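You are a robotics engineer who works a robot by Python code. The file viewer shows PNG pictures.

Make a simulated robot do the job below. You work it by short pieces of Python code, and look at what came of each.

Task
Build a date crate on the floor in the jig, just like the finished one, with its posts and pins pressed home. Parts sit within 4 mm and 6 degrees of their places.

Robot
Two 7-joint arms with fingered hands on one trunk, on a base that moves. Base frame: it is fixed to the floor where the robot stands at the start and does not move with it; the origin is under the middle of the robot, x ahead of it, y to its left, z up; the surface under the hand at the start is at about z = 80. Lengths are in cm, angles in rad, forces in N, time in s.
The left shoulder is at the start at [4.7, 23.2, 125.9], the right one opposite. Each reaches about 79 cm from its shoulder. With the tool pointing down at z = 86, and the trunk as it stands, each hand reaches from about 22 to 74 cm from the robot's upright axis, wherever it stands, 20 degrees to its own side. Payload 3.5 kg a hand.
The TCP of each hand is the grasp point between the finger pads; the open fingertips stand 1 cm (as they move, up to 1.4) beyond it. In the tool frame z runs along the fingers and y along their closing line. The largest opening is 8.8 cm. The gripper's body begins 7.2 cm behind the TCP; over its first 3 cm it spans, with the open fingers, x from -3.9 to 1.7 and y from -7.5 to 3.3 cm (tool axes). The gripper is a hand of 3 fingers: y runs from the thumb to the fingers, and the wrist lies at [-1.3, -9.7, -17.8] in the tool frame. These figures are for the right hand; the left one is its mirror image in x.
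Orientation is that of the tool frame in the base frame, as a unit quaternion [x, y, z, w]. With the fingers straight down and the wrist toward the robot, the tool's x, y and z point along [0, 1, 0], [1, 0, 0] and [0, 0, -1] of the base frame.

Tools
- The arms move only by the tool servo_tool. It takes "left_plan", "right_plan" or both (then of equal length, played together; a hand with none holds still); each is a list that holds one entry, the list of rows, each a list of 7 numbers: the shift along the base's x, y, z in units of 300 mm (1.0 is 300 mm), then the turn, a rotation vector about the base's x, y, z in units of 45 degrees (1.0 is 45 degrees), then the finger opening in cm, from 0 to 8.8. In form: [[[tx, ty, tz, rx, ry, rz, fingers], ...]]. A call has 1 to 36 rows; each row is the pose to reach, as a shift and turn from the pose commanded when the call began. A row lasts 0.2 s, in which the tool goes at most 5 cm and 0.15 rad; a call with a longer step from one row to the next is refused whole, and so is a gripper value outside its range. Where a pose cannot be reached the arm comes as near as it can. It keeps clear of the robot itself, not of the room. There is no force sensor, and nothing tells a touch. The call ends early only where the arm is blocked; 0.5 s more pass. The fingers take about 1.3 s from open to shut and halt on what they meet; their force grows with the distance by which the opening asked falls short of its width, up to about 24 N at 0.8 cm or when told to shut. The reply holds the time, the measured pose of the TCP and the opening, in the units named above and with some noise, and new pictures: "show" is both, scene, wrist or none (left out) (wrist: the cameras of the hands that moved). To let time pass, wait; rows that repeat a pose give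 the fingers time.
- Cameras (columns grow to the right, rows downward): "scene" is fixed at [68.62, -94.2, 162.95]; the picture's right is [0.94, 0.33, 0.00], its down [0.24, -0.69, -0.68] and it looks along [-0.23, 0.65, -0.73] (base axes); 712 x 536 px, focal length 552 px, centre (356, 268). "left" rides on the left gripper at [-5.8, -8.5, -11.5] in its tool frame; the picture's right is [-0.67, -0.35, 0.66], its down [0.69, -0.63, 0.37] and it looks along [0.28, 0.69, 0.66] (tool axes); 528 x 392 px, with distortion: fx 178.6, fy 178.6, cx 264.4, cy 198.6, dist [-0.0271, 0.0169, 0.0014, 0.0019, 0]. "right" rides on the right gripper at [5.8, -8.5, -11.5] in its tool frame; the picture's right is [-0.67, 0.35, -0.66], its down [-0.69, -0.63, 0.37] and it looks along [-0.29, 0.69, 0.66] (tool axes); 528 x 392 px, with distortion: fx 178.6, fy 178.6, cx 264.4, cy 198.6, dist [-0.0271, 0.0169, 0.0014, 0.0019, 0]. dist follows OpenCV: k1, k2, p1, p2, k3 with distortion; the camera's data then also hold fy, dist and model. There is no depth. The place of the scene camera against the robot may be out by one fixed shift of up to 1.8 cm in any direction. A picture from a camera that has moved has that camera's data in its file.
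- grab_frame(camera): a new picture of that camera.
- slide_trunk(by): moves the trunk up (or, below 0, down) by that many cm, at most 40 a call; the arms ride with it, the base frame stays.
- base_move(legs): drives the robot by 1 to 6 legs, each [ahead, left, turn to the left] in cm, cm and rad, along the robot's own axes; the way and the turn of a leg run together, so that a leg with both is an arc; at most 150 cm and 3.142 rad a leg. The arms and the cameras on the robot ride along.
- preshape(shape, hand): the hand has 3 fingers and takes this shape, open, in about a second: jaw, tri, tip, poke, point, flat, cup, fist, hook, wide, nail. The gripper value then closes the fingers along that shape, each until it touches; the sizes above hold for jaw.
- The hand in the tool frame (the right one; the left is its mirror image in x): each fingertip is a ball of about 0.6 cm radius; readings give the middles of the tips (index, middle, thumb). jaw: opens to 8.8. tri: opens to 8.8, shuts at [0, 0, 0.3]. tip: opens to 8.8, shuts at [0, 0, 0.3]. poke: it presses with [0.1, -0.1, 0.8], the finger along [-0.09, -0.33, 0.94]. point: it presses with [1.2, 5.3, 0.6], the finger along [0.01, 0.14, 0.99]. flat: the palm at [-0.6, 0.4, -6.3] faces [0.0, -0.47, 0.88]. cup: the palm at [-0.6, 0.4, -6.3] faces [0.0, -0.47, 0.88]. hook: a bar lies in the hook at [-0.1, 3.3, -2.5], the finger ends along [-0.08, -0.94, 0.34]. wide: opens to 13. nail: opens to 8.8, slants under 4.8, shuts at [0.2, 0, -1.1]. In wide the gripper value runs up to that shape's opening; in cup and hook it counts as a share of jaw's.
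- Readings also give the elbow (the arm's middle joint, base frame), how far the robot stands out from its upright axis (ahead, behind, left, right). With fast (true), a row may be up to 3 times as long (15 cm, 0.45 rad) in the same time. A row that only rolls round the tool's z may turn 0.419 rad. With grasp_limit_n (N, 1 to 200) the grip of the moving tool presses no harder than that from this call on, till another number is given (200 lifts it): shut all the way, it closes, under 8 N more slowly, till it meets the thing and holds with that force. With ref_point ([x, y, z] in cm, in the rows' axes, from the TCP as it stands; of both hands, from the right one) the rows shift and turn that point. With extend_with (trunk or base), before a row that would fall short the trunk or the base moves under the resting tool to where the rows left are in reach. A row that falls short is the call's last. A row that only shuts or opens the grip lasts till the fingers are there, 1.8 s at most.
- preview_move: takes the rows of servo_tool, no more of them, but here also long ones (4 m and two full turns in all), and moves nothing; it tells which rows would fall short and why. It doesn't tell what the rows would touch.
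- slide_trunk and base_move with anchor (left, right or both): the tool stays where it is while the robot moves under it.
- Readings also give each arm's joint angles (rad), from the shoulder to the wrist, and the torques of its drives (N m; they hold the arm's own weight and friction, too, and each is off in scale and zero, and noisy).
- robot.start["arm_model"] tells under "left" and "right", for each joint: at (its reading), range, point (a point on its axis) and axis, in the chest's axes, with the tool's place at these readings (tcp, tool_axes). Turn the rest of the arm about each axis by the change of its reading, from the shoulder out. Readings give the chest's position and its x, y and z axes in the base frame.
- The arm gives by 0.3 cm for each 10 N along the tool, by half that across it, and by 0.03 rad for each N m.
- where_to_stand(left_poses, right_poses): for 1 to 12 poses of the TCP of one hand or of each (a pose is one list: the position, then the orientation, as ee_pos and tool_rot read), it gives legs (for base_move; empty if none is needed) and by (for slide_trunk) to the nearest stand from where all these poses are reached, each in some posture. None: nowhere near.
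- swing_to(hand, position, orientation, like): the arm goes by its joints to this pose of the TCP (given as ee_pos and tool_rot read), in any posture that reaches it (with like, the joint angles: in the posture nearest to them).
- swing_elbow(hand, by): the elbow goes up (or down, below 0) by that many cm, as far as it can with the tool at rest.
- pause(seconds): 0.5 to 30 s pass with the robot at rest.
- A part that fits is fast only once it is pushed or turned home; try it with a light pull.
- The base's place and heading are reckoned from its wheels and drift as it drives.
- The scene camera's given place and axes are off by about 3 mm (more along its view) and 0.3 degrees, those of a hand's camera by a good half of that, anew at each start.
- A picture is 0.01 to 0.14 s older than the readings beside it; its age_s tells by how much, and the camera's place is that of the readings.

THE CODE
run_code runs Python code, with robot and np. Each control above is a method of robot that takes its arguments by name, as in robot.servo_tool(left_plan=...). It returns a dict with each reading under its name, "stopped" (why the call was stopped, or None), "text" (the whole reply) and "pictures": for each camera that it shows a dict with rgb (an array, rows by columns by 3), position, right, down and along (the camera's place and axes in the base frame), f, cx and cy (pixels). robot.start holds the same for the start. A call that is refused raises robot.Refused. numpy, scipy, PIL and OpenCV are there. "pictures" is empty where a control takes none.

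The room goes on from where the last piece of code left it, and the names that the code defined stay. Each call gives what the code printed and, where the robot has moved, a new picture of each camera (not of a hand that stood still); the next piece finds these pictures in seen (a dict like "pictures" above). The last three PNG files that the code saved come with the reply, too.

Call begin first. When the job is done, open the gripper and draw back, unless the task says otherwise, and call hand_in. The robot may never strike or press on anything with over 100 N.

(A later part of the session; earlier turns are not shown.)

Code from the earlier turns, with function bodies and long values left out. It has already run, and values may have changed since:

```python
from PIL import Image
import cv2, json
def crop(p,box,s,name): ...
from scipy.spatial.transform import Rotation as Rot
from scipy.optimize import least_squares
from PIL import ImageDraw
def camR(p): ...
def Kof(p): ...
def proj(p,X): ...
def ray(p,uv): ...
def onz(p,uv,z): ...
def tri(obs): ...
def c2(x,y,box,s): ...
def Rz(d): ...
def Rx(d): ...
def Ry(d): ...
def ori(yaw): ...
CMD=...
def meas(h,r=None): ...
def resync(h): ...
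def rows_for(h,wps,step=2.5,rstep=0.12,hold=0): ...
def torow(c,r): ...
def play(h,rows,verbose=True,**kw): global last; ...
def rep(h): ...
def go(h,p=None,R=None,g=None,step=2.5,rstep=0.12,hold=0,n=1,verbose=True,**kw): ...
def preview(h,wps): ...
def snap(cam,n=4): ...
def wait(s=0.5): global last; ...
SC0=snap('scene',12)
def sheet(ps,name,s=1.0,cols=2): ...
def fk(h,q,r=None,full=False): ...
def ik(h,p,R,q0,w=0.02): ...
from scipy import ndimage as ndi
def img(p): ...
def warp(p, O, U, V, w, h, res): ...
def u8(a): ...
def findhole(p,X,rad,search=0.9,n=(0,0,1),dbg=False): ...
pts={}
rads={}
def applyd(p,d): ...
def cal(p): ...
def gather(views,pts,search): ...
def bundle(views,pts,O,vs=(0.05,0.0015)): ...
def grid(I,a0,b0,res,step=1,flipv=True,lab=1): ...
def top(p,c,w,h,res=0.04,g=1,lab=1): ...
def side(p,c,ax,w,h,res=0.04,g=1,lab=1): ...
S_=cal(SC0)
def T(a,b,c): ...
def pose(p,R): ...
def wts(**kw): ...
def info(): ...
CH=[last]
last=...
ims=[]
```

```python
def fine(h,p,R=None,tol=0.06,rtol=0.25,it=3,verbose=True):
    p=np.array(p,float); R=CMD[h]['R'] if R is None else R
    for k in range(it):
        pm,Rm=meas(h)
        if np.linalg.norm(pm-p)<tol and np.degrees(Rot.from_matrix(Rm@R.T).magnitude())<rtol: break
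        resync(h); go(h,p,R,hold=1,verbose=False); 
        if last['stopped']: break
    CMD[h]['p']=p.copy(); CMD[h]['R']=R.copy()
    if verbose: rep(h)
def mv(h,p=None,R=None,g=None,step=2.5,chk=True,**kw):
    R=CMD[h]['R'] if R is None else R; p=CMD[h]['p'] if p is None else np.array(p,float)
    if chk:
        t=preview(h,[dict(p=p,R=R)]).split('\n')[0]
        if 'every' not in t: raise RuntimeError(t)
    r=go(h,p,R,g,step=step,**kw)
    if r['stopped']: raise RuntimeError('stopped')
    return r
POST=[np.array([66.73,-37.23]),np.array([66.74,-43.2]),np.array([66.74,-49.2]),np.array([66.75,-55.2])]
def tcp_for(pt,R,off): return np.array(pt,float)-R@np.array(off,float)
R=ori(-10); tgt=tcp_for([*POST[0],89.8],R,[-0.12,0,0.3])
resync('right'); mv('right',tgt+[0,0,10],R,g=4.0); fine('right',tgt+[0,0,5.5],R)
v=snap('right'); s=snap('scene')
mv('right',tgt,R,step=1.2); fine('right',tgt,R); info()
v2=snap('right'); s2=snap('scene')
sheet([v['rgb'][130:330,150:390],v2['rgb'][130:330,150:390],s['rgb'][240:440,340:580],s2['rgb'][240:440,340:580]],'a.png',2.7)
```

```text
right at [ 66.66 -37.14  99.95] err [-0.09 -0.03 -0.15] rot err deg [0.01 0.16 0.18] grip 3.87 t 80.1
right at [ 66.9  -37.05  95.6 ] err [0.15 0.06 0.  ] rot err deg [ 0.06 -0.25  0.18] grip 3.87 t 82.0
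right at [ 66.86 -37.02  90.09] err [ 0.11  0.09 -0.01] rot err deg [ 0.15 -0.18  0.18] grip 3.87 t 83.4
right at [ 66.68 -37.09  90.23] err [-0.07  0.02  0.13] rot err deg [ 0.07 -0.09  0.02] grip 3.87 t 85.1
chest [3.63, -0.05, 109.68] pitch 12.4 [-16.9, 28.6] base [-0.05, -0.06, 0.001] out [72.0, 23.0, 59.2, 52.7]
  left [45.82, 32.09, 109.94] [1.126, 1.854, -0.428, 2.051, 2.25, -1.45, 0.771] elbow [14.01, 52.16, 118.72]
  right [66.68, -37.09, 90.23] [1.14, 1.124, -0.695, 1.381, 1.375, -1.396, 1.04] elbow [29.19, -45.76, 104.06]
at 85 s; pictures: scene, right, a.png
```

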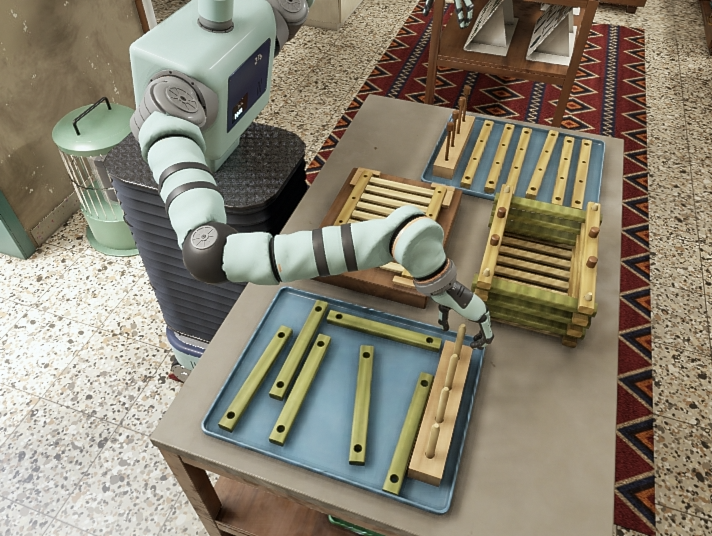

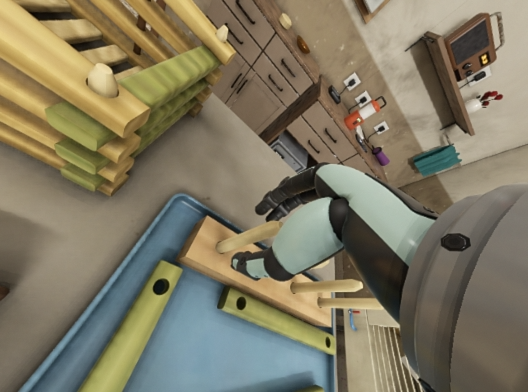

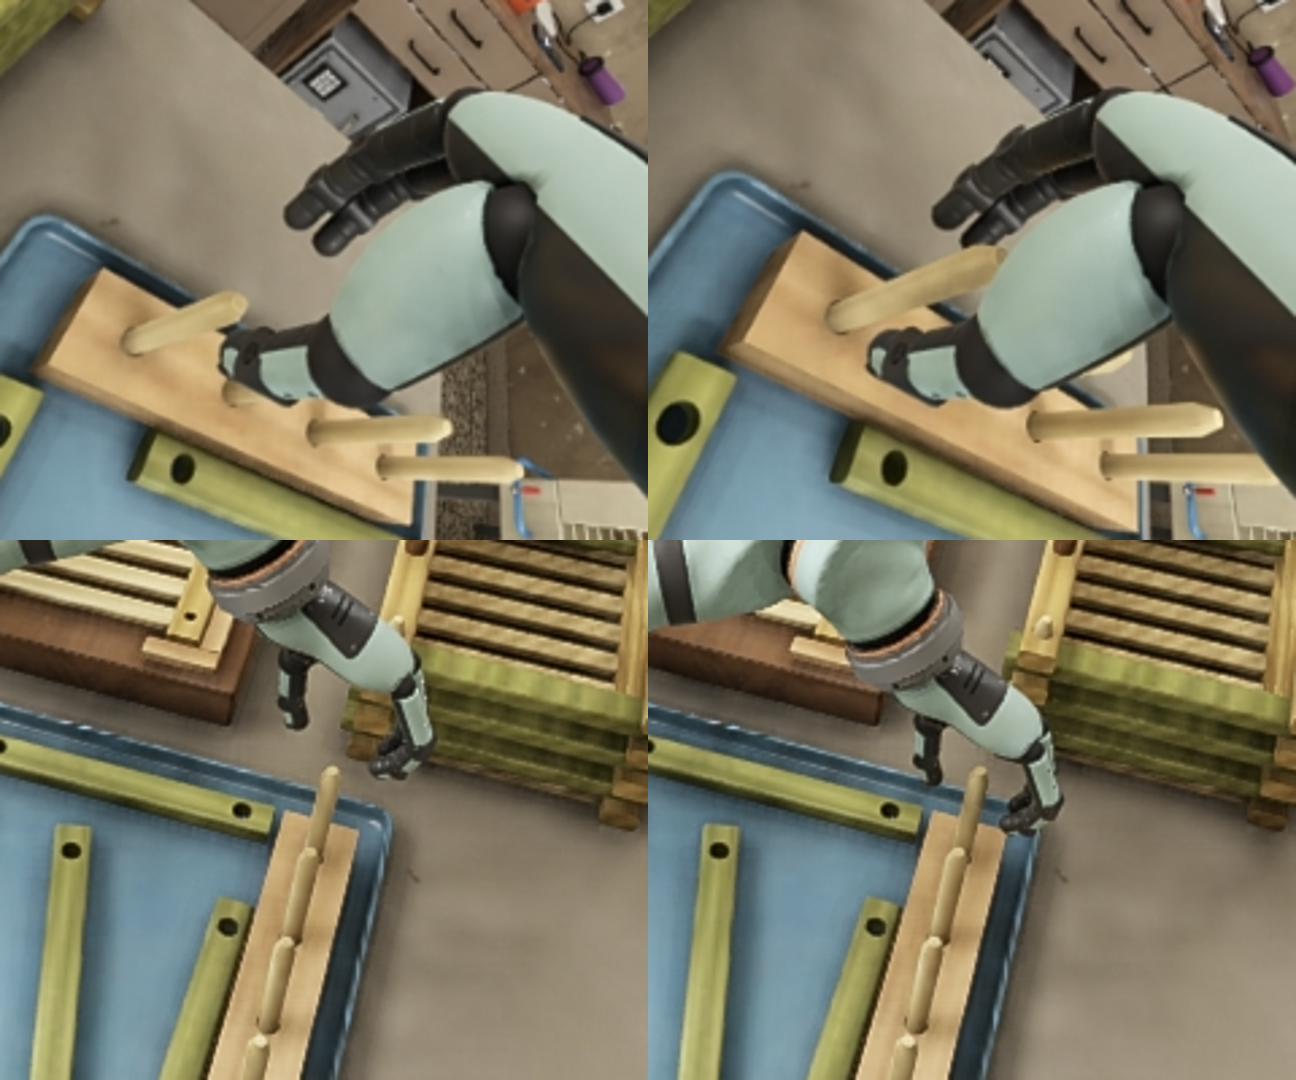

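```python
def zoomat(p,X,half=40,s=6,marks=()):
    pc=cal(p); c=proj(pc,X); x0=int(round(c[0]))-half; y0=int(round(c[1]))-half
    im=Image.fromarray(p['rgb']).crop((x0,y0,x0+2*half,y0+2*half)).resize((2*half*s,2*half*s),Image.BICUBIC); d=ImageDraw.Draw(im)
    for m in marks:
        m=np.asarray(m,float)
        u=(proj(pc,m.reshape(-1,3))-[x0,y0]+0.5)*s
        if len(u)==1: x,y=u[0]; d.line([(x-4,y),(x+4,y)],fill=(255,0,0)); d.line([(x,y-4),(x,y+4)],fill=(255,0,0))
        else: d.line([tuple(q) for q in u],fill=(255,0,255))
    return np.array(im)
def tips(h):
    p,R=meas(h); return [p+R@np.array(t) for t in last[h+'_fingertips']]
go('right',g=1.8,n=3,grasp_limit_n=6); 
go('right',g=0,grasp_limit_n=6); wait(0.5); print(last['right_grip_width'],last['right_fingertips'])
v=snap('right'); s=snap('scene')
ax=[[*POST[0],83.8],[*POST[0],92.7]]
sheet([zoomat(v,[*POST[0],89],50,6,tips('right')+[ax]),zoomat(s,[*POST[0],89],50,6,tips('right')+[ax])],'a.png')
```

```text
right at [ 66.68 -37.07  90.2 ] err [-0.07  0.04  0.1 ] rot err deg [ 0.07 -0.09  0.18] grip 1.74 t 87.6
right at [ 66.68 -37.07  90.2 ] err [-0.07  0.04  0.1 ] rot err deg [ 0.07 -0.09  0.18] grip 0.2 t 88.9
0.18 [[0.56, 0.88, 0.4], [-0.85, 0.9, 0.37], [0.0, -0.81, 0.24]]
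at 89 s; pictures: scene, right, a.png
```

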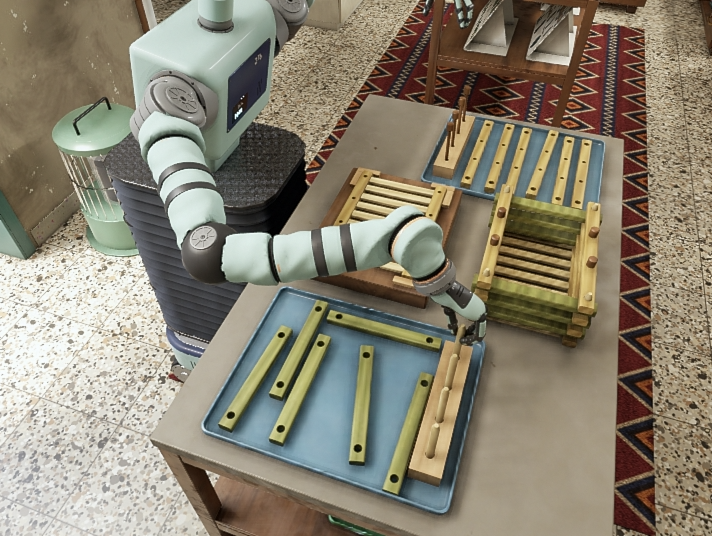

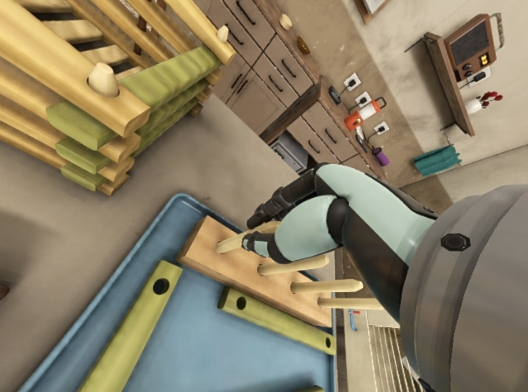

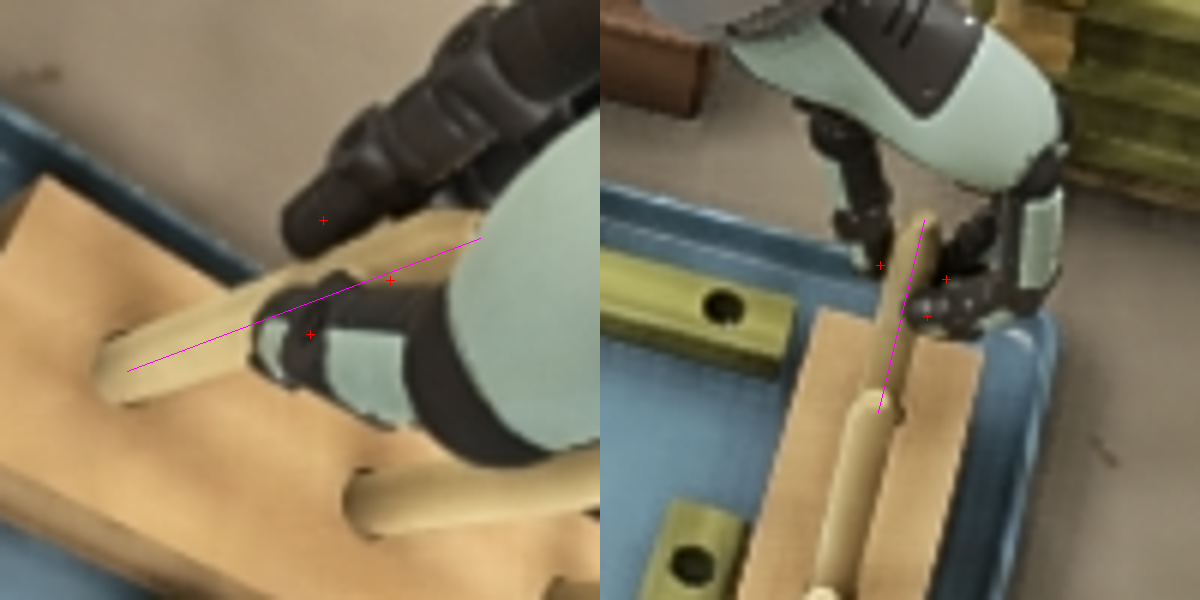

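```python
go('right',g=0,grasp_limit_n=14,hold=2); print(last['right_grip_width'],last['right_fingertips'])
p0=CMD['right']['p'].copy()
go('right',p0+[0,0,4.5],step=0.8); go('right',p0+[0,0,11],step=1.5); wait(0.5); print(last['right_grip_width'],last['right_fingertips'])
v=snap('right'); s=snap('scene')
p,R=meas('right'); ax=[p+R@[-0.12,0,-2.5],p+R@[-0.12,0,9.5]]
sheet([zoomat(v,p+[0,0,-3],50,6,tips('right')+[ax]),zoomat(s,p+[0,0,-3],50,6,tips('right')+[ax])],'a.png')
```

```text
right at [ 66.69 -37.08  90.2 ] err [-0.06  0.03  0.1 ] rot err deg [ 0.07 -0.09  0.18] grip 0.22 t 90.2
0.22 [[0.51, 0.57, 0.38], [-0.98, 0.87, 0.38], [0.1, -0.71, 0.22]]
right at [ 66.71 -37.14  94.64] err [-0.04 -0.03  0.04] rot err deg [ 0.07 -0.09  0.18] grip 0.12 t 91.9
right at [ 66.54 -36.92 101.18] err [-0.21  0.19  0.08] rot err deg [ 0.07 -0.09  0.18] grip 0.08 t 93.3
0.15 [[0.59, 0.49, 0.32], [-0.98, 0.87, 0.38], [-0.02, -0.73, 0.14]]
at 94 s; pictures: scene, right, a.png
```

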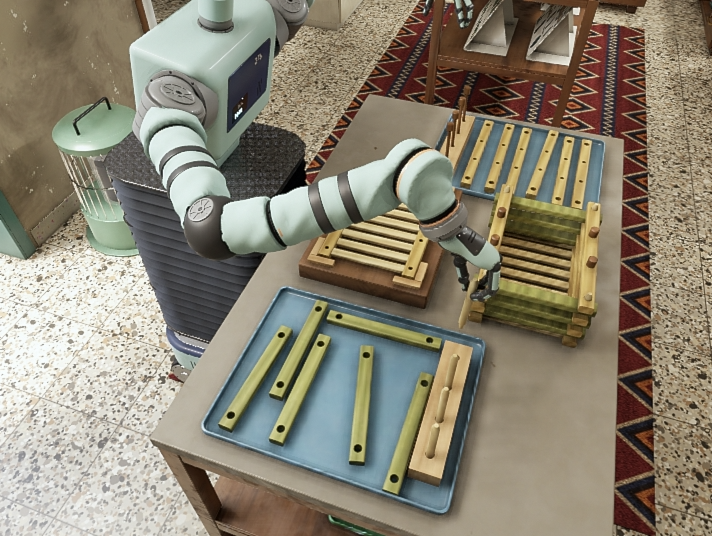

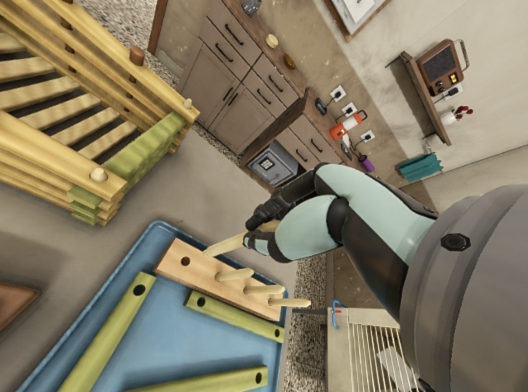

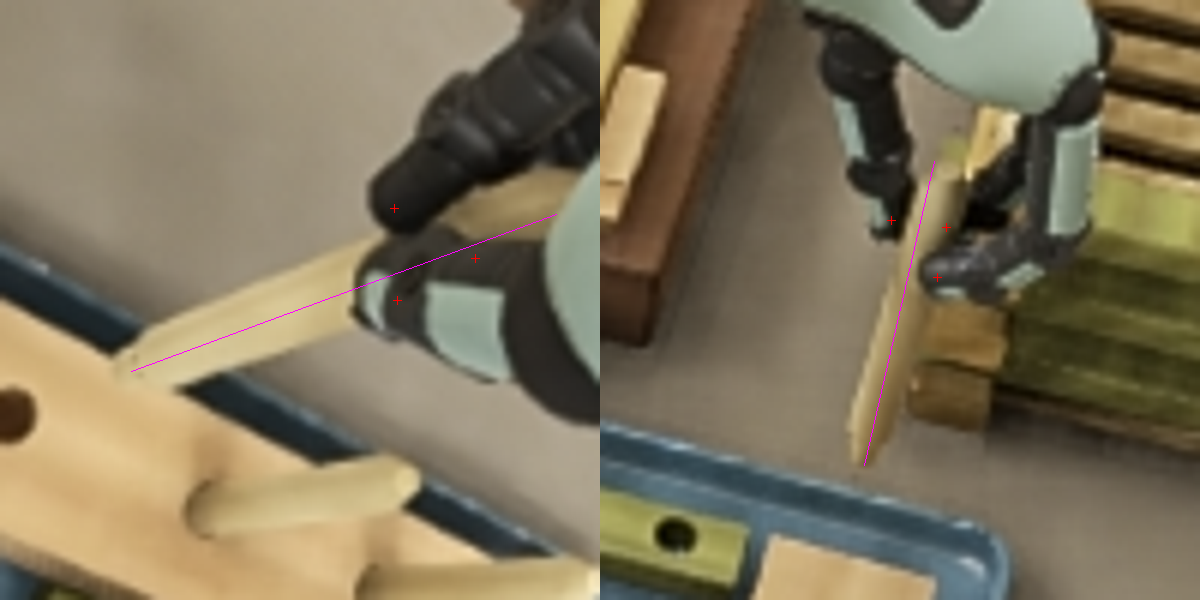

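```python
def rodwarp(p,A,B,w=3.0,res=0.025,ext=(0,0)):
    pc=cal(p); A=np.array(A,float);B=np.array(B,float); V=(B-A)/np.linalg.norm(B-A); A=A-V*ext[0]; B=B+V*ext[1]; M=(A+B)/2
    U=np.cross(V,M-pc['position']); U/=np.linalg.norm(U)
    I,X,_=warp(pc,M,U,V,w,np.linalg.norm(B-A),res); return I,X,U,V,pc
def rodfit(p,A,B,D,w=3.2,maxoff=0.7):
    res=0.025; I,X,U,V,pc=rodwarp(p,A,B,w,res); h,wd=I.shape[:2]
    J=np.log(np.maximum(I,1)+15); J=cv2.GaussianBlur(J,(0,0),1.5)
    F=np.stack([J[...,0]+J[...,1]-2*J[...,2],0.35*J.sum(2),J[...,0]-J[...,1]],2)
    Gx=np.sqrt((np.gradient(F,axis=1)**2).sum(2)); Gx=np.sqrt(Gx+1e-6)
    rows=np.arange(0,h,3); t=rows/(h-1); c=(wd-1)/2
    def score(a,b,d):
        m=c+(a+(b-a)*t)/res
        return ndi.map_coordinates(Gx,[rows,m-d/2/res],order=1).mean()+ndi.map_coordinates(Gx,[rows,m+d/2/res],order=1).mean()
    g=np.arange(-maxoff,maxoff+.01,0.05); best=max((score(a,b,D),a,b) for a in g for b in g if abs(a-b)<0.8)
    from scipy.optimize import minimize
    s=minimize(lambda x:-score(*x)+2*max(0,abs(x[2]-D)-0.12),[best[1],best[2],D],method='Nelder-Mead',options=dict(xatol=1e-3,fatol=1e-7,initial_simplex=np.array([best[1],best[2],D])+np.r_[np.zeros((1,3)),np.eye(3)*0.04]))
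    a,b,d=s.x; P1=np.array(A)+U*a; P2=np.array(B)+U*b
    n=np.cross(P1-pc['position'],P2-pc['position']); n/=np.linalg.norm(n)
    return dict(n=n,o=pc['position'],a=a,b=b,d=d,sc=-s.fun,P1=P1,P2=P2)
def rodshow(p,A,B,D,ext=(1,1.5),res=0.025,w=3.5):
    I,X,U,V,pc=rodwarp(p,A,B,w,res,ext); im=Image.fromarray(u8(I)); d=ImageDraw.Draw(im,'RGBA'); h,wd=I.shape[:2]; c=(wd-1)/2
    L=np.linalg.norm(np.array(B)-A)
    for s_ in(-1,1): d.line([(c+s_*D/2/res,0),(c+s_*D/2/res,h)],fill=(255,0,0,130))
    d.line([(c,0),(c,h)],fill=(0,0,255,70))
    for k in np.arange(0,L+ext[1],1.0): y=(k+ext[0])/res; d.line([(0,y),(12,y)],fill=(255,255,255,255)); d.text((14,y-5),'%g'%k,fill=(255,255,255,255))
    y=(L+ext[0])/res; d.line([(0,y),(wd,y)],fill=(0,255,0,130))
    return np.array(im)
def snapw(cam,h,n=4):
    v=snap(cam,n); v['htcp'],v['hR']=meas(h); return v
def inhand_rod(vs,rod,D,z1=1.6,z2=7.5,it=2,verbose=True):
    # rod = [x at z=0,y at z=0,x at z=9,y at z=9] in the tool frame
    rod=np.array(rod,float)
    at=lambda r,z: np.array([r[0]+(r[2]-r[0])*z/9,r[1]+(r[3]-r[1])*z/9,z])
    for k in range(it):
        Am=[];bm=[]
        for v in vs:
            za=z1 if v['cam']=='scene' else v.get('za',z1+1.3)
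            f=rodfit(v,v['htcp']+v['hR']@at(rod,za),v['htcp']+v['hR']@at(rod,z2),D,maxoff=0.7 if k==0 else 0.3)
            n=v['hR'].T@f['n']; o=v['hR'].T@(f['o']-v['htcp']); wt=1.0 if v['cam']=='scene' else 1.6
            if verbose and k==it-1: print(v['cam'],np.round([f['a'],f['b'],f['d'],f['sc']],3),n)
            for z in(za,z2):
                s=z/9; Am.append(wt*np.array([n[0]*(1-s),n[1]*(1-s),n[0]*s,n[1]*s])); bm.append(wt*(n@o-n[2]*z))
        Am=np.array(Am);bm=np.array(bm); rod=np.linalg.lstsq(Am,bm,rcond=None)[0]
    if verbose: print('rod',rod,'res',Am@rod-bm)
    return rod
def rodat(r,z): return np.array([r[0]+(r[2]-r[0])*z/9,r[1]+(r[3]-r[1])*z/9,z])
vs=[]
for pos,yaw in([56,-46,101],0),([56,-46,101],60):
    mv('right',pos,ori(yaw)); wait(0.5); vs+=[snapw('right','right'),snapw('scene','right',6)]
rod=inhand_rod(vs,[0,0.1,-0.1,0],1.15)
sheet([rodshow(v,v['htcp']+v['hR']@rodat(rod,0),v['htcp']+v['hR']@rodat(rod,9),1.15,ext=(3,2)) for v in vs],'a.png',1.6,cols=4)
```

```text
right at [ 56.   -45.94 101.11] err [0.   0.06 0.11] rot err deg [-0.24 -0.08  0.16] grip 0.16 t 95.5
right at [ 56.04 -45.94 101.07] err [0.04 0.06 0.07] rot err deg [ 0.11 -0.03 -0.02] grip 0.24 t 98.2
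right [0.01 0.01 1.25 0.53] [0.82 0.58 0.  ]
scene [-0.01 -0.01  1.2   0.51] [-0.18 -0.98 -0.05]
right [-0.01 -0.01  1.2   0.46] [0.81 0.58 0.  ]
scene [0.   0.   1.23 0.58] [ 0.77 -0.63 -0.07]
rod [-0.25  0.11  0.1  -0.44] res [ 0.02  0.02 -0.01 -0.01 -0.02 -0.02  0.01  0.01]
at 99 s; pictures: scene, right, a.png
```

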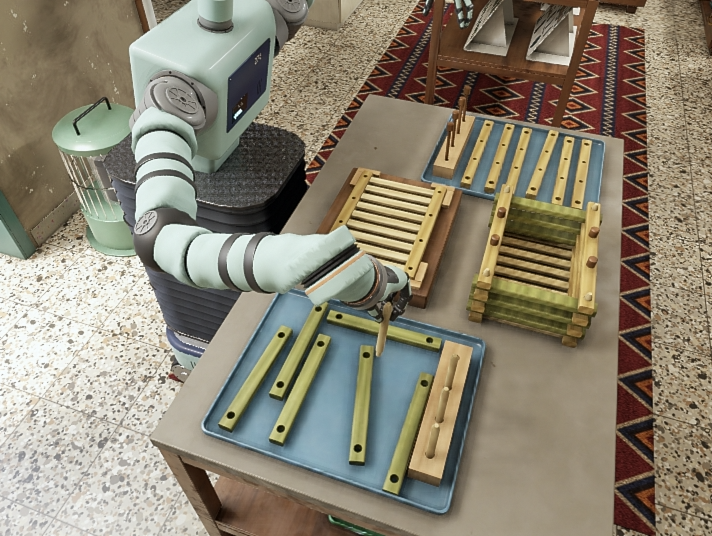

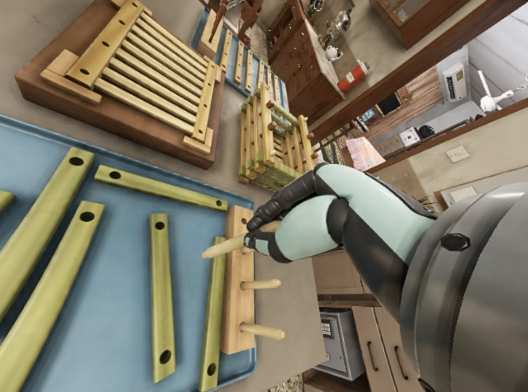

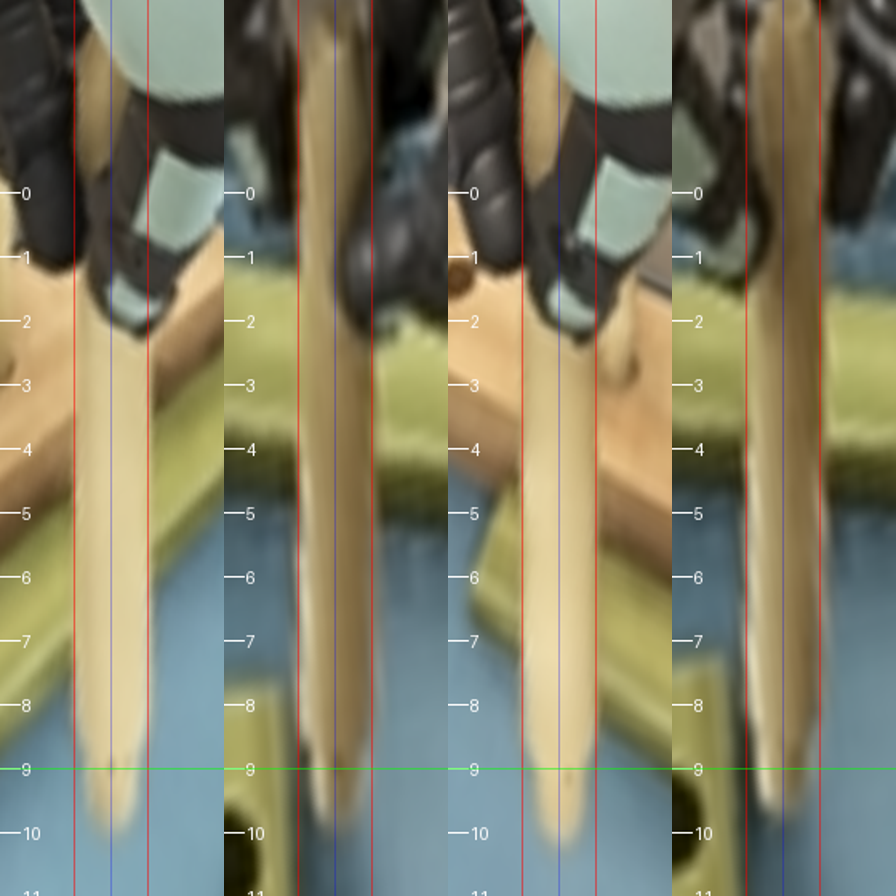

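```python
JH={'J%d'%k:pts['J%d'%k].copy() for k in range(8)}
LM=dict(JH)   # landmarks that are still free to see
def pnp(v,lm=None,search=0.5,verbose=False,prior=(0.08,0.0025)):
    lm=LM if lm is None else lm
    vc=cal(v); X=[];U=[];N=[]
    for n,P_ in lm.items():
        d=findhole(vc,P_,rads.get(n,0.42),search=search)
        if d:
            dd=d['X']-vc['position']
            if -dd[2]/np.linalg.norm(dd)>0.4: X.append(P_);U.append(d['uv']);N.append(n)
    X=np.array(X);U=np.array(U)
    if len(X)==0: print('no landmarks'); return v['tcp'],v['R'],vc
    f=lambda d: np.r_[((proj(applyd(vc,d),X)-U)/0.12).ravel(),d[:3]/prior[0],d[3:]/prior[1]]
    s=least_squares(f,np.zeros(6),loss='soft_l1',f_scale=2); q=applyd(vc,s.x)
    dR=camR(q).T@camR(vc); p=q['position']+dR@(v['tcp']-vc['position']); R=dR@v['R']
    if verbose: print('pnp',N,'res',np.abs(s.fun[:-6]).max().round(1)*.12,'dp',p-v['tcp'],'dR',np.degrees(Rot.from_matrix(dR).as_rotvec()))
    return p,R,q
def align(a,b):
    a=a/np.linalg.norm(a); b=b/np.linalg.norm(b); c=np.cross(a,b); s=np.linalg.norm(c)
    return np.eye(3) if s<1e-9 else Rot.from_rotvec(c/s*np.arctan2(s,a@b)).as_matrix()
def rod_pose(rod,zt,yaw,tipw):
    R=ori(yaw); d=R@(rodat(rod,9)-rodat(rod,0)); R=align(d,np.array([0,0,-1.]))@R
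    return np.array(tipw,float)-R@rodat(rod,zt),R
ZT=9.55
H=JH['J4']
p,R=rod_pose(rod,ZT,30,H+[0,0,1.2])
mv('right',[56,-40,106],ori(40)); mv('right',[p[0],p[1],104],R); info(); mv('right',p,R,step=1.5); wait(0.5)
def look_rod(h,rod,zt,H,show=True,name='a.png',D=1.2):
    v=snapw(h,h); s=snapw('scene',h,4)
    pt,Rt,q=pnp(v,verbose=True); tip=pt+Rt@rodat(rod,zt); ax=Rt@(rodat(rod,9)-rodat(rod,0))/9
    print('tip-hole',tip-H,'tilt deg',np.degrees(ax[:2]))
    if show:
        circ=[H+0.42*np.array([np.cos(a),np.sin(a),0]) for a in np.linspace(0,6.29,24)]
        tm=v['tcp']+v['R']@rodat(rod,zt); tm0=v['tcp']+v['R']@rodat(rod,2)
        sheet([zoomat(v,H+[0,0,1],25,12,[H,[tm0,tm],tm]),zoomat(s,H+[0,0,1],25,12,[H,[pt+Rt@rodat(rod,2),tip],tip])],name)
    return tip,ax,v,s
tip,ax,v,s=look_rod('right',rod,ZT,H)
```

```text
right at [ 55.94 -39.97 106.1 ] err [-0.06  0.03  0.1 ] rot err deg [ 0.16 -0.2   0.35] grip 0.24 t 99.9
right at [ 54.14   2.76 104.27] err [-0.13  0.22  0.27] rot err deg [-0.24 -0.07 -0.17] grip 0.04 t 104.1
chest [3.83, 0.12, 109.39] pitch 12.5 [-16.9, 28.6] base [-0.05, -0.06, 0.001] out [58.5, 23.1, 59.3, 36.2]
  left [45.88, 32.11, 109.87] [1.133, 1.854, -0.424, 2.051, 2.255, -1.457, 0.777] elbow [14.23, 52.04, 118.27]
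  right [54.14, 2.76, 104.27] [1.738, 0.682, -0.965, 1.761, 1.644, -1.751, 1.422] elbow [39.31, -30.17, 112.5]
right at [54.11  2.78 96.75] err [-0.16  0.24  0.21] rot err deg [-0.24 -0.07 -0.17] grip 0.14 t 105.7
pnp ['J4', 'J5'] res 0.6 dp [-0.11  0.19  0.39] dR [ 0.12 -0.09 -0.22]
tip-hole [-0.28  0.43  1.76] tilt deg [ 0.16 -0.13]
at 106 s; pictures: scene, right, a.png
```

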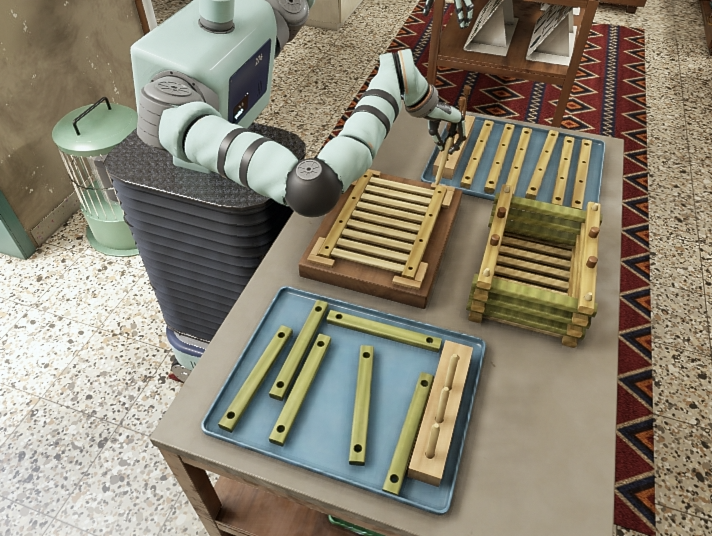

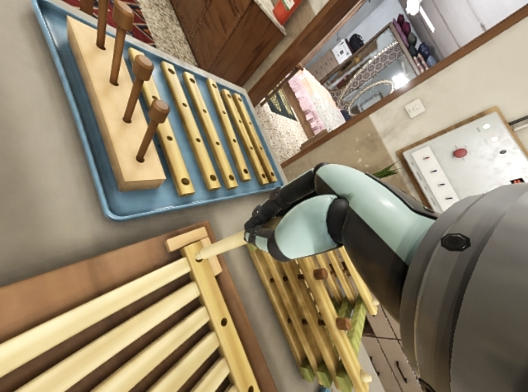

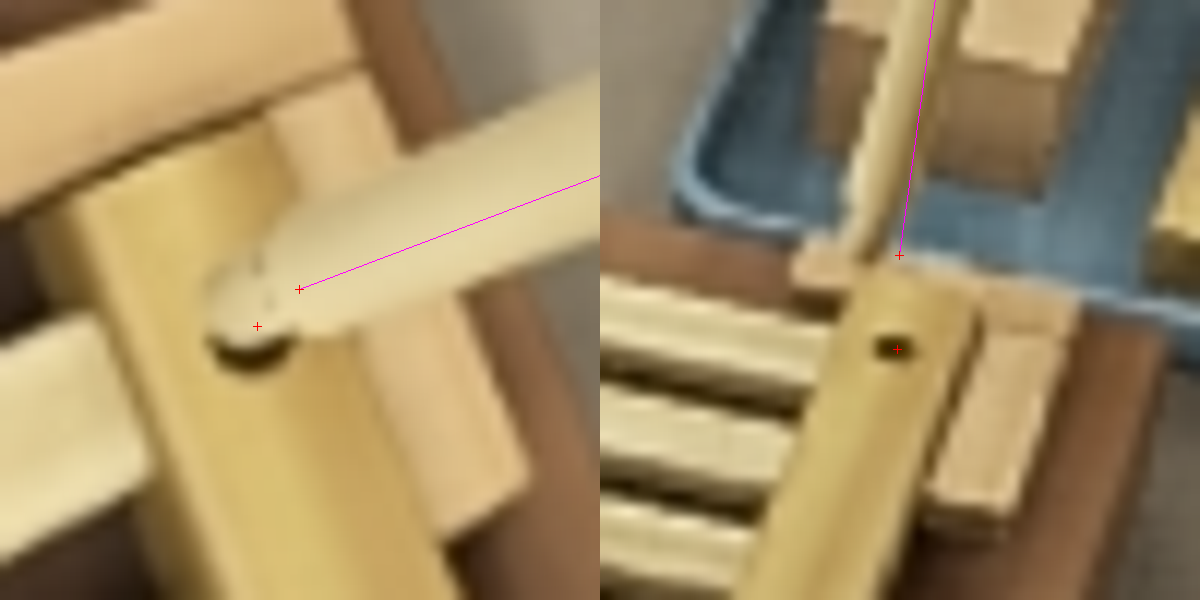

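```python
for k in range(3):
    wait(1.0); v=snapw('right','right'); s=snapw('scene','right',6)
    print(last['right_grip_width'],last['right_fingertips'])
    r2=inhand_rod([v,s],rod,1.2,it=3,verbose=False); print(r2)
sheet([rodshow(x,x['htcp']+x['hR']@rodat(r2,0),x['htcp']+x['hR']@rodat(r2,9.55),1.2,ext=(3,2)) for x in (v,s)],'a.png',1.6,cols=4)
sheet([zoomat(v,v['tcp'],40,8,tips('right')),zoomat(s,v['tcp'],40,8,tips('right'))],'b.png')
```

```text
0.14 [[0.67, 0.2, 0.23], [-1.06, 1.04, 0.56], [0.24, -0.27, 0.15]]
[-0.31  0.53  0.68 -1.1 ]
0.14 [[0.67, 0.2, 0.23], [-1.06, 1.04, 0.56], [0.24, -0.27, 0.15]]
[-0.3   0.52  0.68 -1.09]
0.14 [[0.67, 0.2, 0.23], [-1.06, 1.04, 0.56], [0.24, -0.27, 0.15]]
[-0.32  0.55  0.69 -1.11]
at 109 s; pictures: scene, a.png, b.png
```

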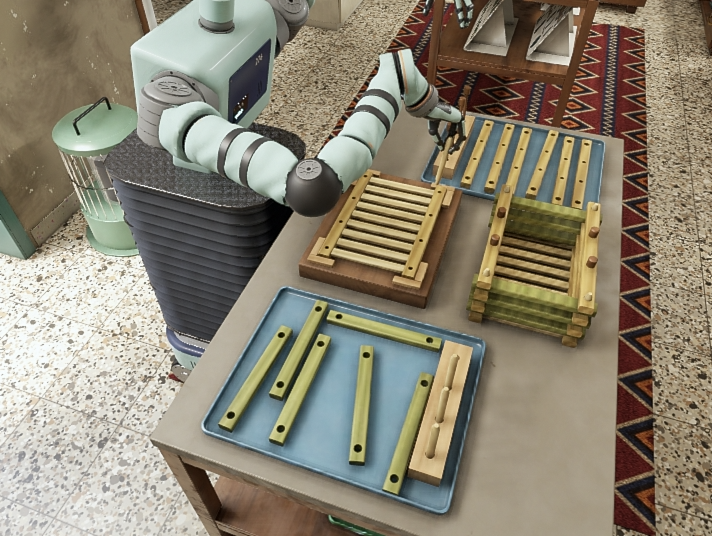

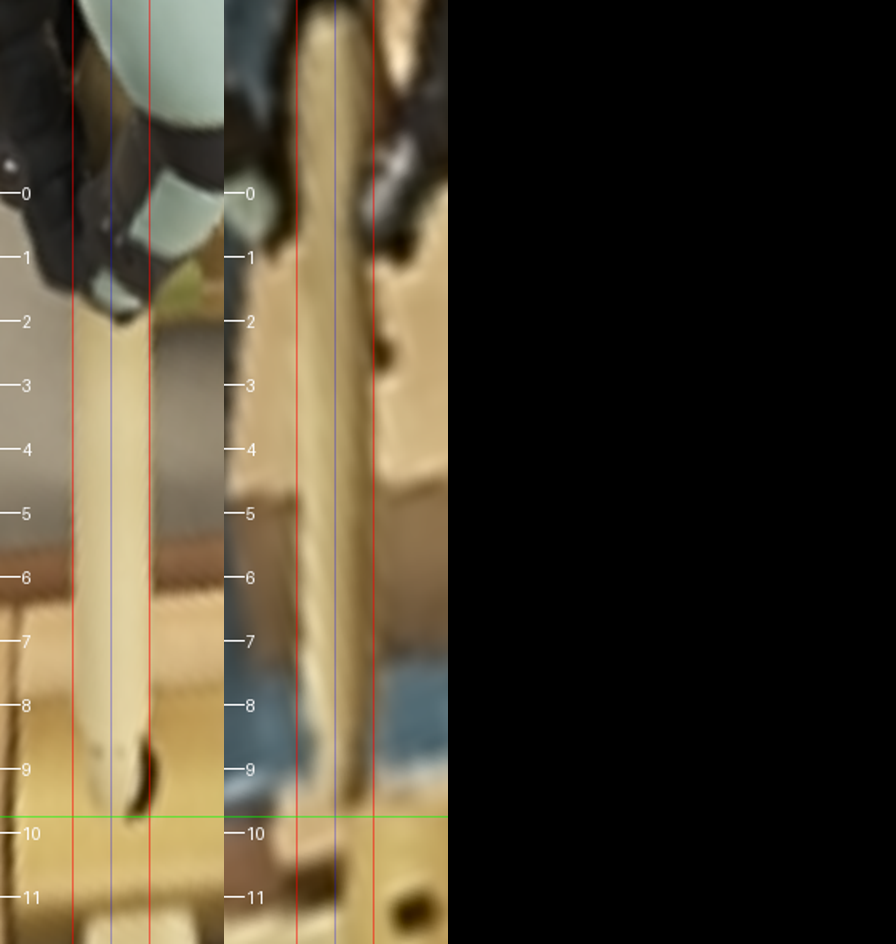

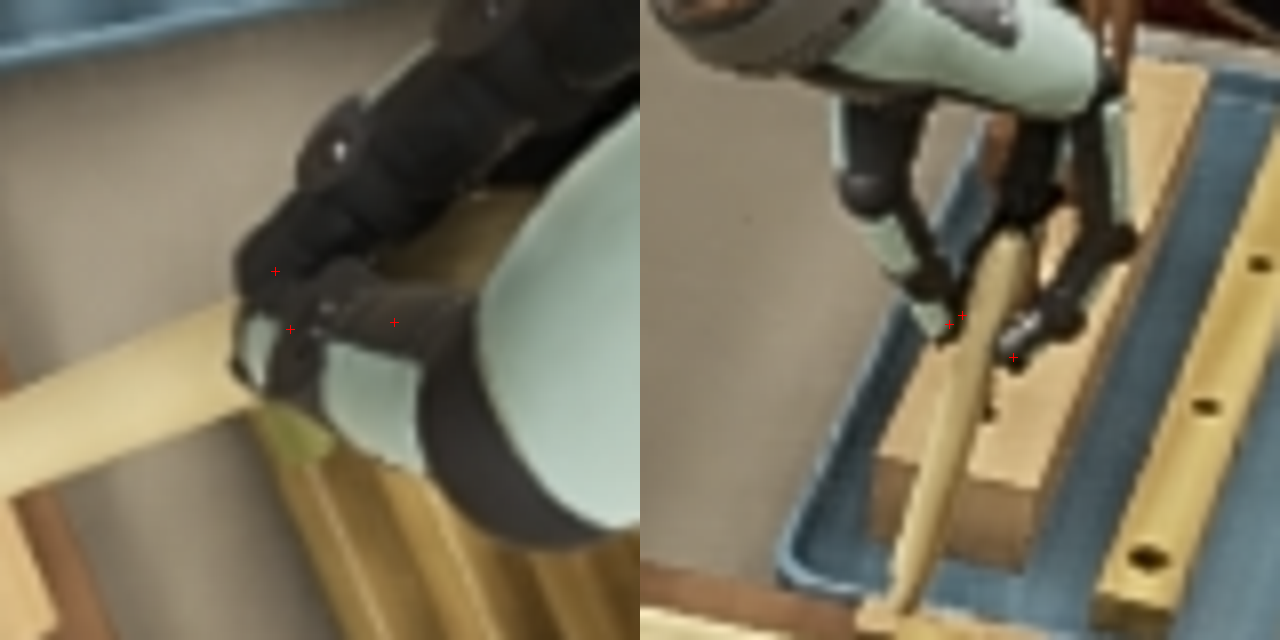

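```python
for n in pts:
    if n[0] in 'YG': LM[n]=pts[n].copy()
rod=r2.copy(); ZT=9.4
def look_rod(h,rod,zt,hn,name='a.png',D=1.2,remeas=True,z2=7.3,H=None):
    H=JH[hn] if H is None else H
    v=snapw(h,h); s=snapw('scene',h,6)
    pt,Rt,q=pnp(v,{k:x for k,x in LM.items() if k!=hn},verbose=True)
    s['htcp'],s['hR']=pt,Rt
    if remeas: rod=inhand_rod([v,s],rod,D,it=3,verbose=False,z2=z2)
    tip=pt+Rt@rodat(rod,zt); ax=Rt@(rodat(rod,9)-rodat(rod,0))/9
    print('rod',rod,'tip-hole',tip-H,'tilt deg',np.degrees(ax[:2]),'tips',last[h+'_fingertips'])
    tm=v['tcp']+v['R']@rodat(rod,zt); tm0=v['tcp']+v['R']@rodat(rod,2); Hm=v['tcp']+v['R']@Rt.T@(H-pt)
    sheet([zoomat(v,H+[0,0,1],25,12,[Hm,[tm0,tm],tm]),zoomat(s,H+[0,0,1],25,12,[H,[pt+Rt@rodat(rod,2),tip],tip])],name)
    return rod,tip,ax,pt,Rt
p,R=rod_pose(rod,ZT,30,H+[0,0,1.0])
resync('right'); mv('right',p,R,step=0.6,rstep=0.05); wait(0.5)
rod,tip,ax,pt,Rt=look_rod('right',rod,ZT,'J4')
```

```text
right at [54.1   2.42 96.17] err [ 0.23  0.04 -0.09] rot err deg [-0.02  0.05  0.58] grip 0.13 t 110.7
pnp ['J5', 'Y0b', 'Y0c', 'Y0d', 'Y1a', 'Y1b', 'Y1c', 'Y1d', 'Y2a', 'Y2b', 'Y2c', 'Y2d', 'Y3a', 'Y3b', 'Y3c', 'Y3d', 'Y4b', 'Y4c', 'Y4d', 'Y5b', 'Y5c', 'Y5d'] res 0.216 dp [ 0.12 -0.03  0.05] dR [ 0.   -0.01 -0.06]
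rod [-0.26  0.48  0.85 -1.33] tip-hole [0.09 0.04 0.9 ] tilt deg [-1.05  0.16] tips [[0.67, 0.2, 0.23], [-1.06, 1.04, 0.56], [0.24, -0.27, 0.15]]
at 111 s; pictures: scene, right, a.png
```

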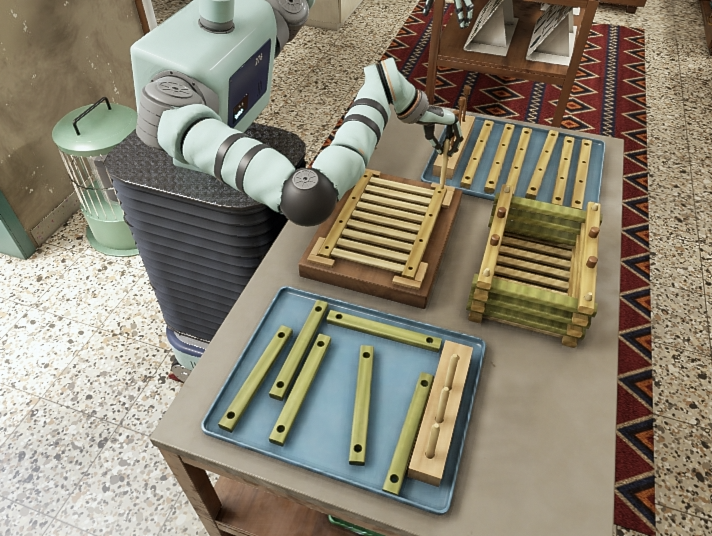

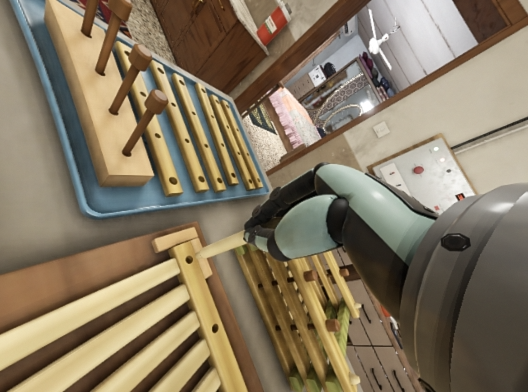

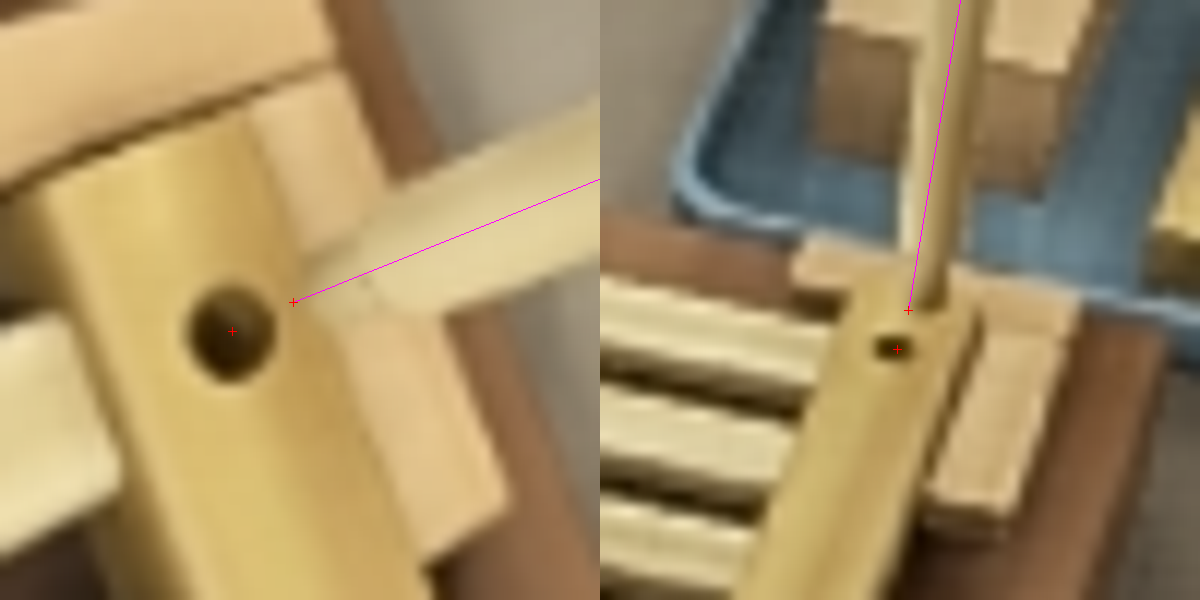

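```python
v=snapw('right','right',10); s=snapw('scene','right',16); s['htcp'],s['hR']=pt,Rt
def diffpic(s,B):
    d=dict(s); a=img(s); b=img(B); k=np.median(a[100:300,380:520].reshape(-1,3)/np.maximum(b[100:300,380:520].reshape(-1,3),1),0)
    d['f32']=np.clip(np.abs(a-b*k)*3,0,255).astype(np.float32); return d
ims=[]
for r_ in (rod,r2):
    for x in (v,s,diffpic(s,SC0)): ims.append(rodshow(x,x['htcp']+x['hR']@rodat(r_,0),x['htcp']+x['hR']@rodat(r_,9.2),1.2,ext=(3.6,2.5)))
sheet(ims,'a.png',1.5,cols=6)
```

```text
at 111 s; pictures: a.png
```

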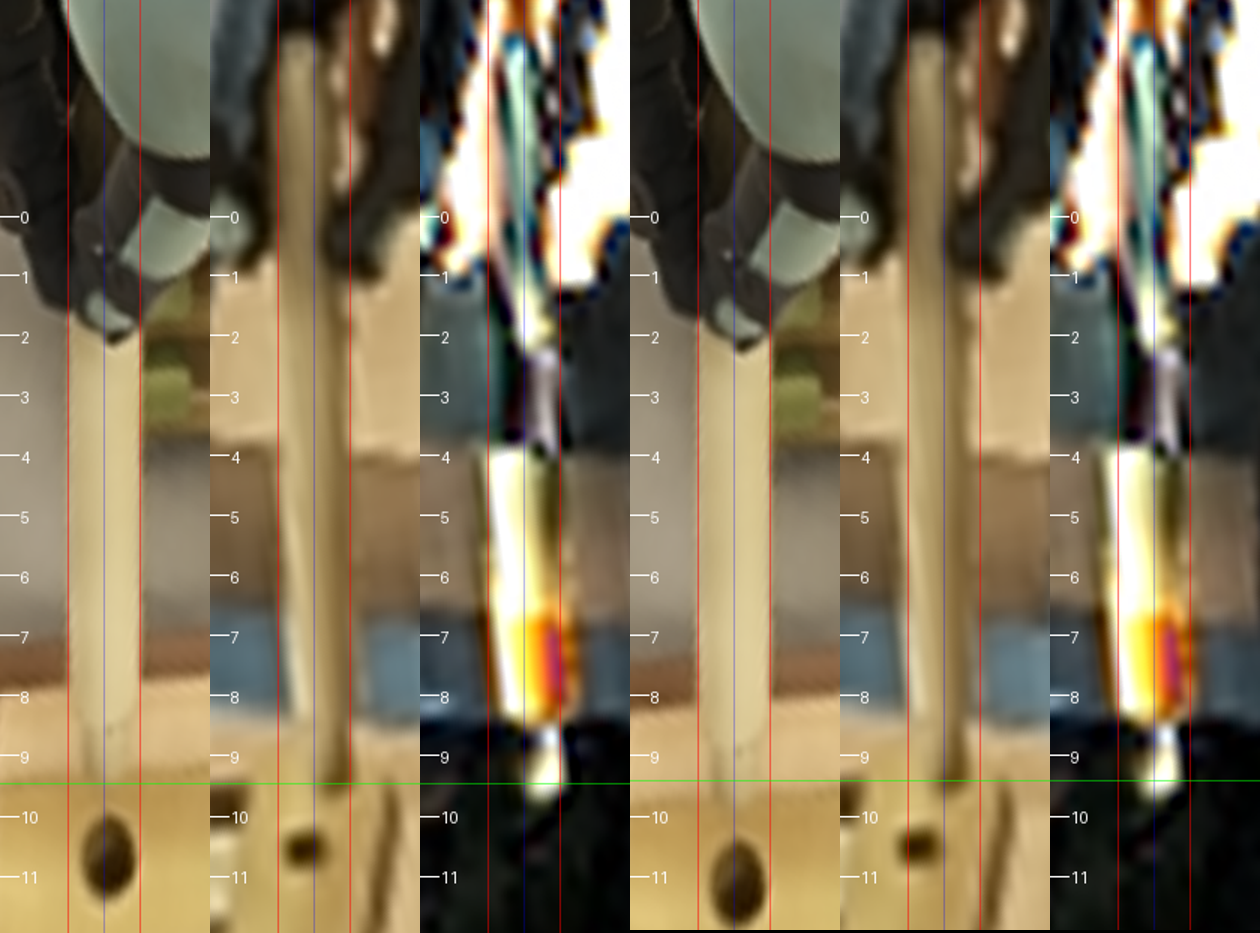

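```python
from scipy.optimize import minimize
def rodfit_bg(p,Bg,A,B,D,w=3.6,maxoff=0.6):
    res=0.04; I,X,U,V,pc=rodwarp(p,A,B,w,res); Bk=rodwarp(Bg,A,B,w,res)[0]; h,wd=I.shape[:2]; c=(wd-1)/2
    rows=np.arange(0,h,2); t=rows/(h-1); us=np.arange(-1.05,1.051,0.07)
    dist=np.linalg.norm((np.array(A)+B)/2-pc['position']); sig=0.55*dist/pc['f']
    from scipy.special import erf
    al=0.5*(erf((us+D/2)/sig/2**.5)-erf((us-D/2)/sig/2**.5))
    # gain of the background per row from the margins
    mg=np.r_[0:8,wd-8:wd]; gain=ndi.gaussian_filter1d(np.median(I[:,mg]/np.maximum(Bk[:,mg],8),axis=1),8,axis=0); Bk=Bk*gain[:,None,:]
    ins=al>0.12
    def cost(a,b):
        m=c+((a+(b-a)*t)[:,None]+us[None,:])/res; rr=np.repeat(rows[:,None],len(us),1)
        S=np.stack([ndi.map_coordinates(I[...,k],[rr,m],order=1) for k in range(3)],2); T=np.stack([ndi.map_coordinates(Bk[...,k],[rr,m],order=1) for k in range(3)],2)
        E=S-(1-al)[None,:,None]*T
        Tm=np.c_[np.ones_like(t),t-.5,(t-.5)**2]; Ei=E[:,ins].reshape(len(t),-1); Ei=Ei-Tm[:,:2]@np.linalg.lstsq(Tm[:,:2],Ei,rcond=None)[0]
        return (np.sqrt(Ei**2+25).sum()+np.sqrt(E[:,~ins]**2+25).sum())/E.size
    g=np.arange(-maxoff,maxoff+.01,0.12); best=min((cost(a,b),a,b) for a in g for b in g if abs(a-b)<0.7)
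    s=minimize(lambda x:cost(*x),best[1:],method='Nelder-Mead',options=dict(xatol=2e-3,fatol=1e-4,initial_simplex=np.array(best[1:])+np.r_[np.zeros((1,2)),np.eye(2)*0.06]))
    a,b=s.x; P1=np.array(A)+U*a; P2=np.array(B)+U*b
    n=np.cross(P1-pc['position'],P2-pc['position']); n/=np.linalg.norm(n)
    return dict(n=n,o=pc['position'],a=a,b=b,d=D,sc=s.fun,P1=P1,P2=P2)
for za,zb in((1.6,7.5),(3,7.8),(1.3,8)):
    f=rodfit_bg(s,SC0,pt+Rt@rodat(r2,za),pt+Rt@rodat(r2,zb),1.2); print(za,zb,f['a'],f['b'],f['sc'])
x=vs[1]; r0=np.array([-0.25,0.11,0.1,-0.44]); f=rodfit_bg(x,SC0,x['htcp']+x['hR']@rodat(r0,2.5),x['htcp']+x['hR']@rodat(r0,7.5),1.2); print(f['a'],f['b'],f['sc'])
x=vs[3]; f=rodfit_bg(x,SC0,x['htcp']+x['hR']@rodat(r0,2),x['htcp']+x['hR']@rodat(r0,7.5),1.2); print(f['a'],f['b'],f['sc'])
```

```text
1.6 7.5 -0.1963284015655517 -0.06601488590240481 7.967274598043487
3 7.8 -0.1917062187194824 -0.01877955436706543 7.649536400608875
1.3 8 -0.2257703375816345 -0.05157084345817566 8.234133400875
0.002377023696899414 0.04921793460845947 7.842896494043643
0.05091779708862304 0.020939083099365235 9.189337341946807
at 111 s; pictures: none, as the robot has not moved
```

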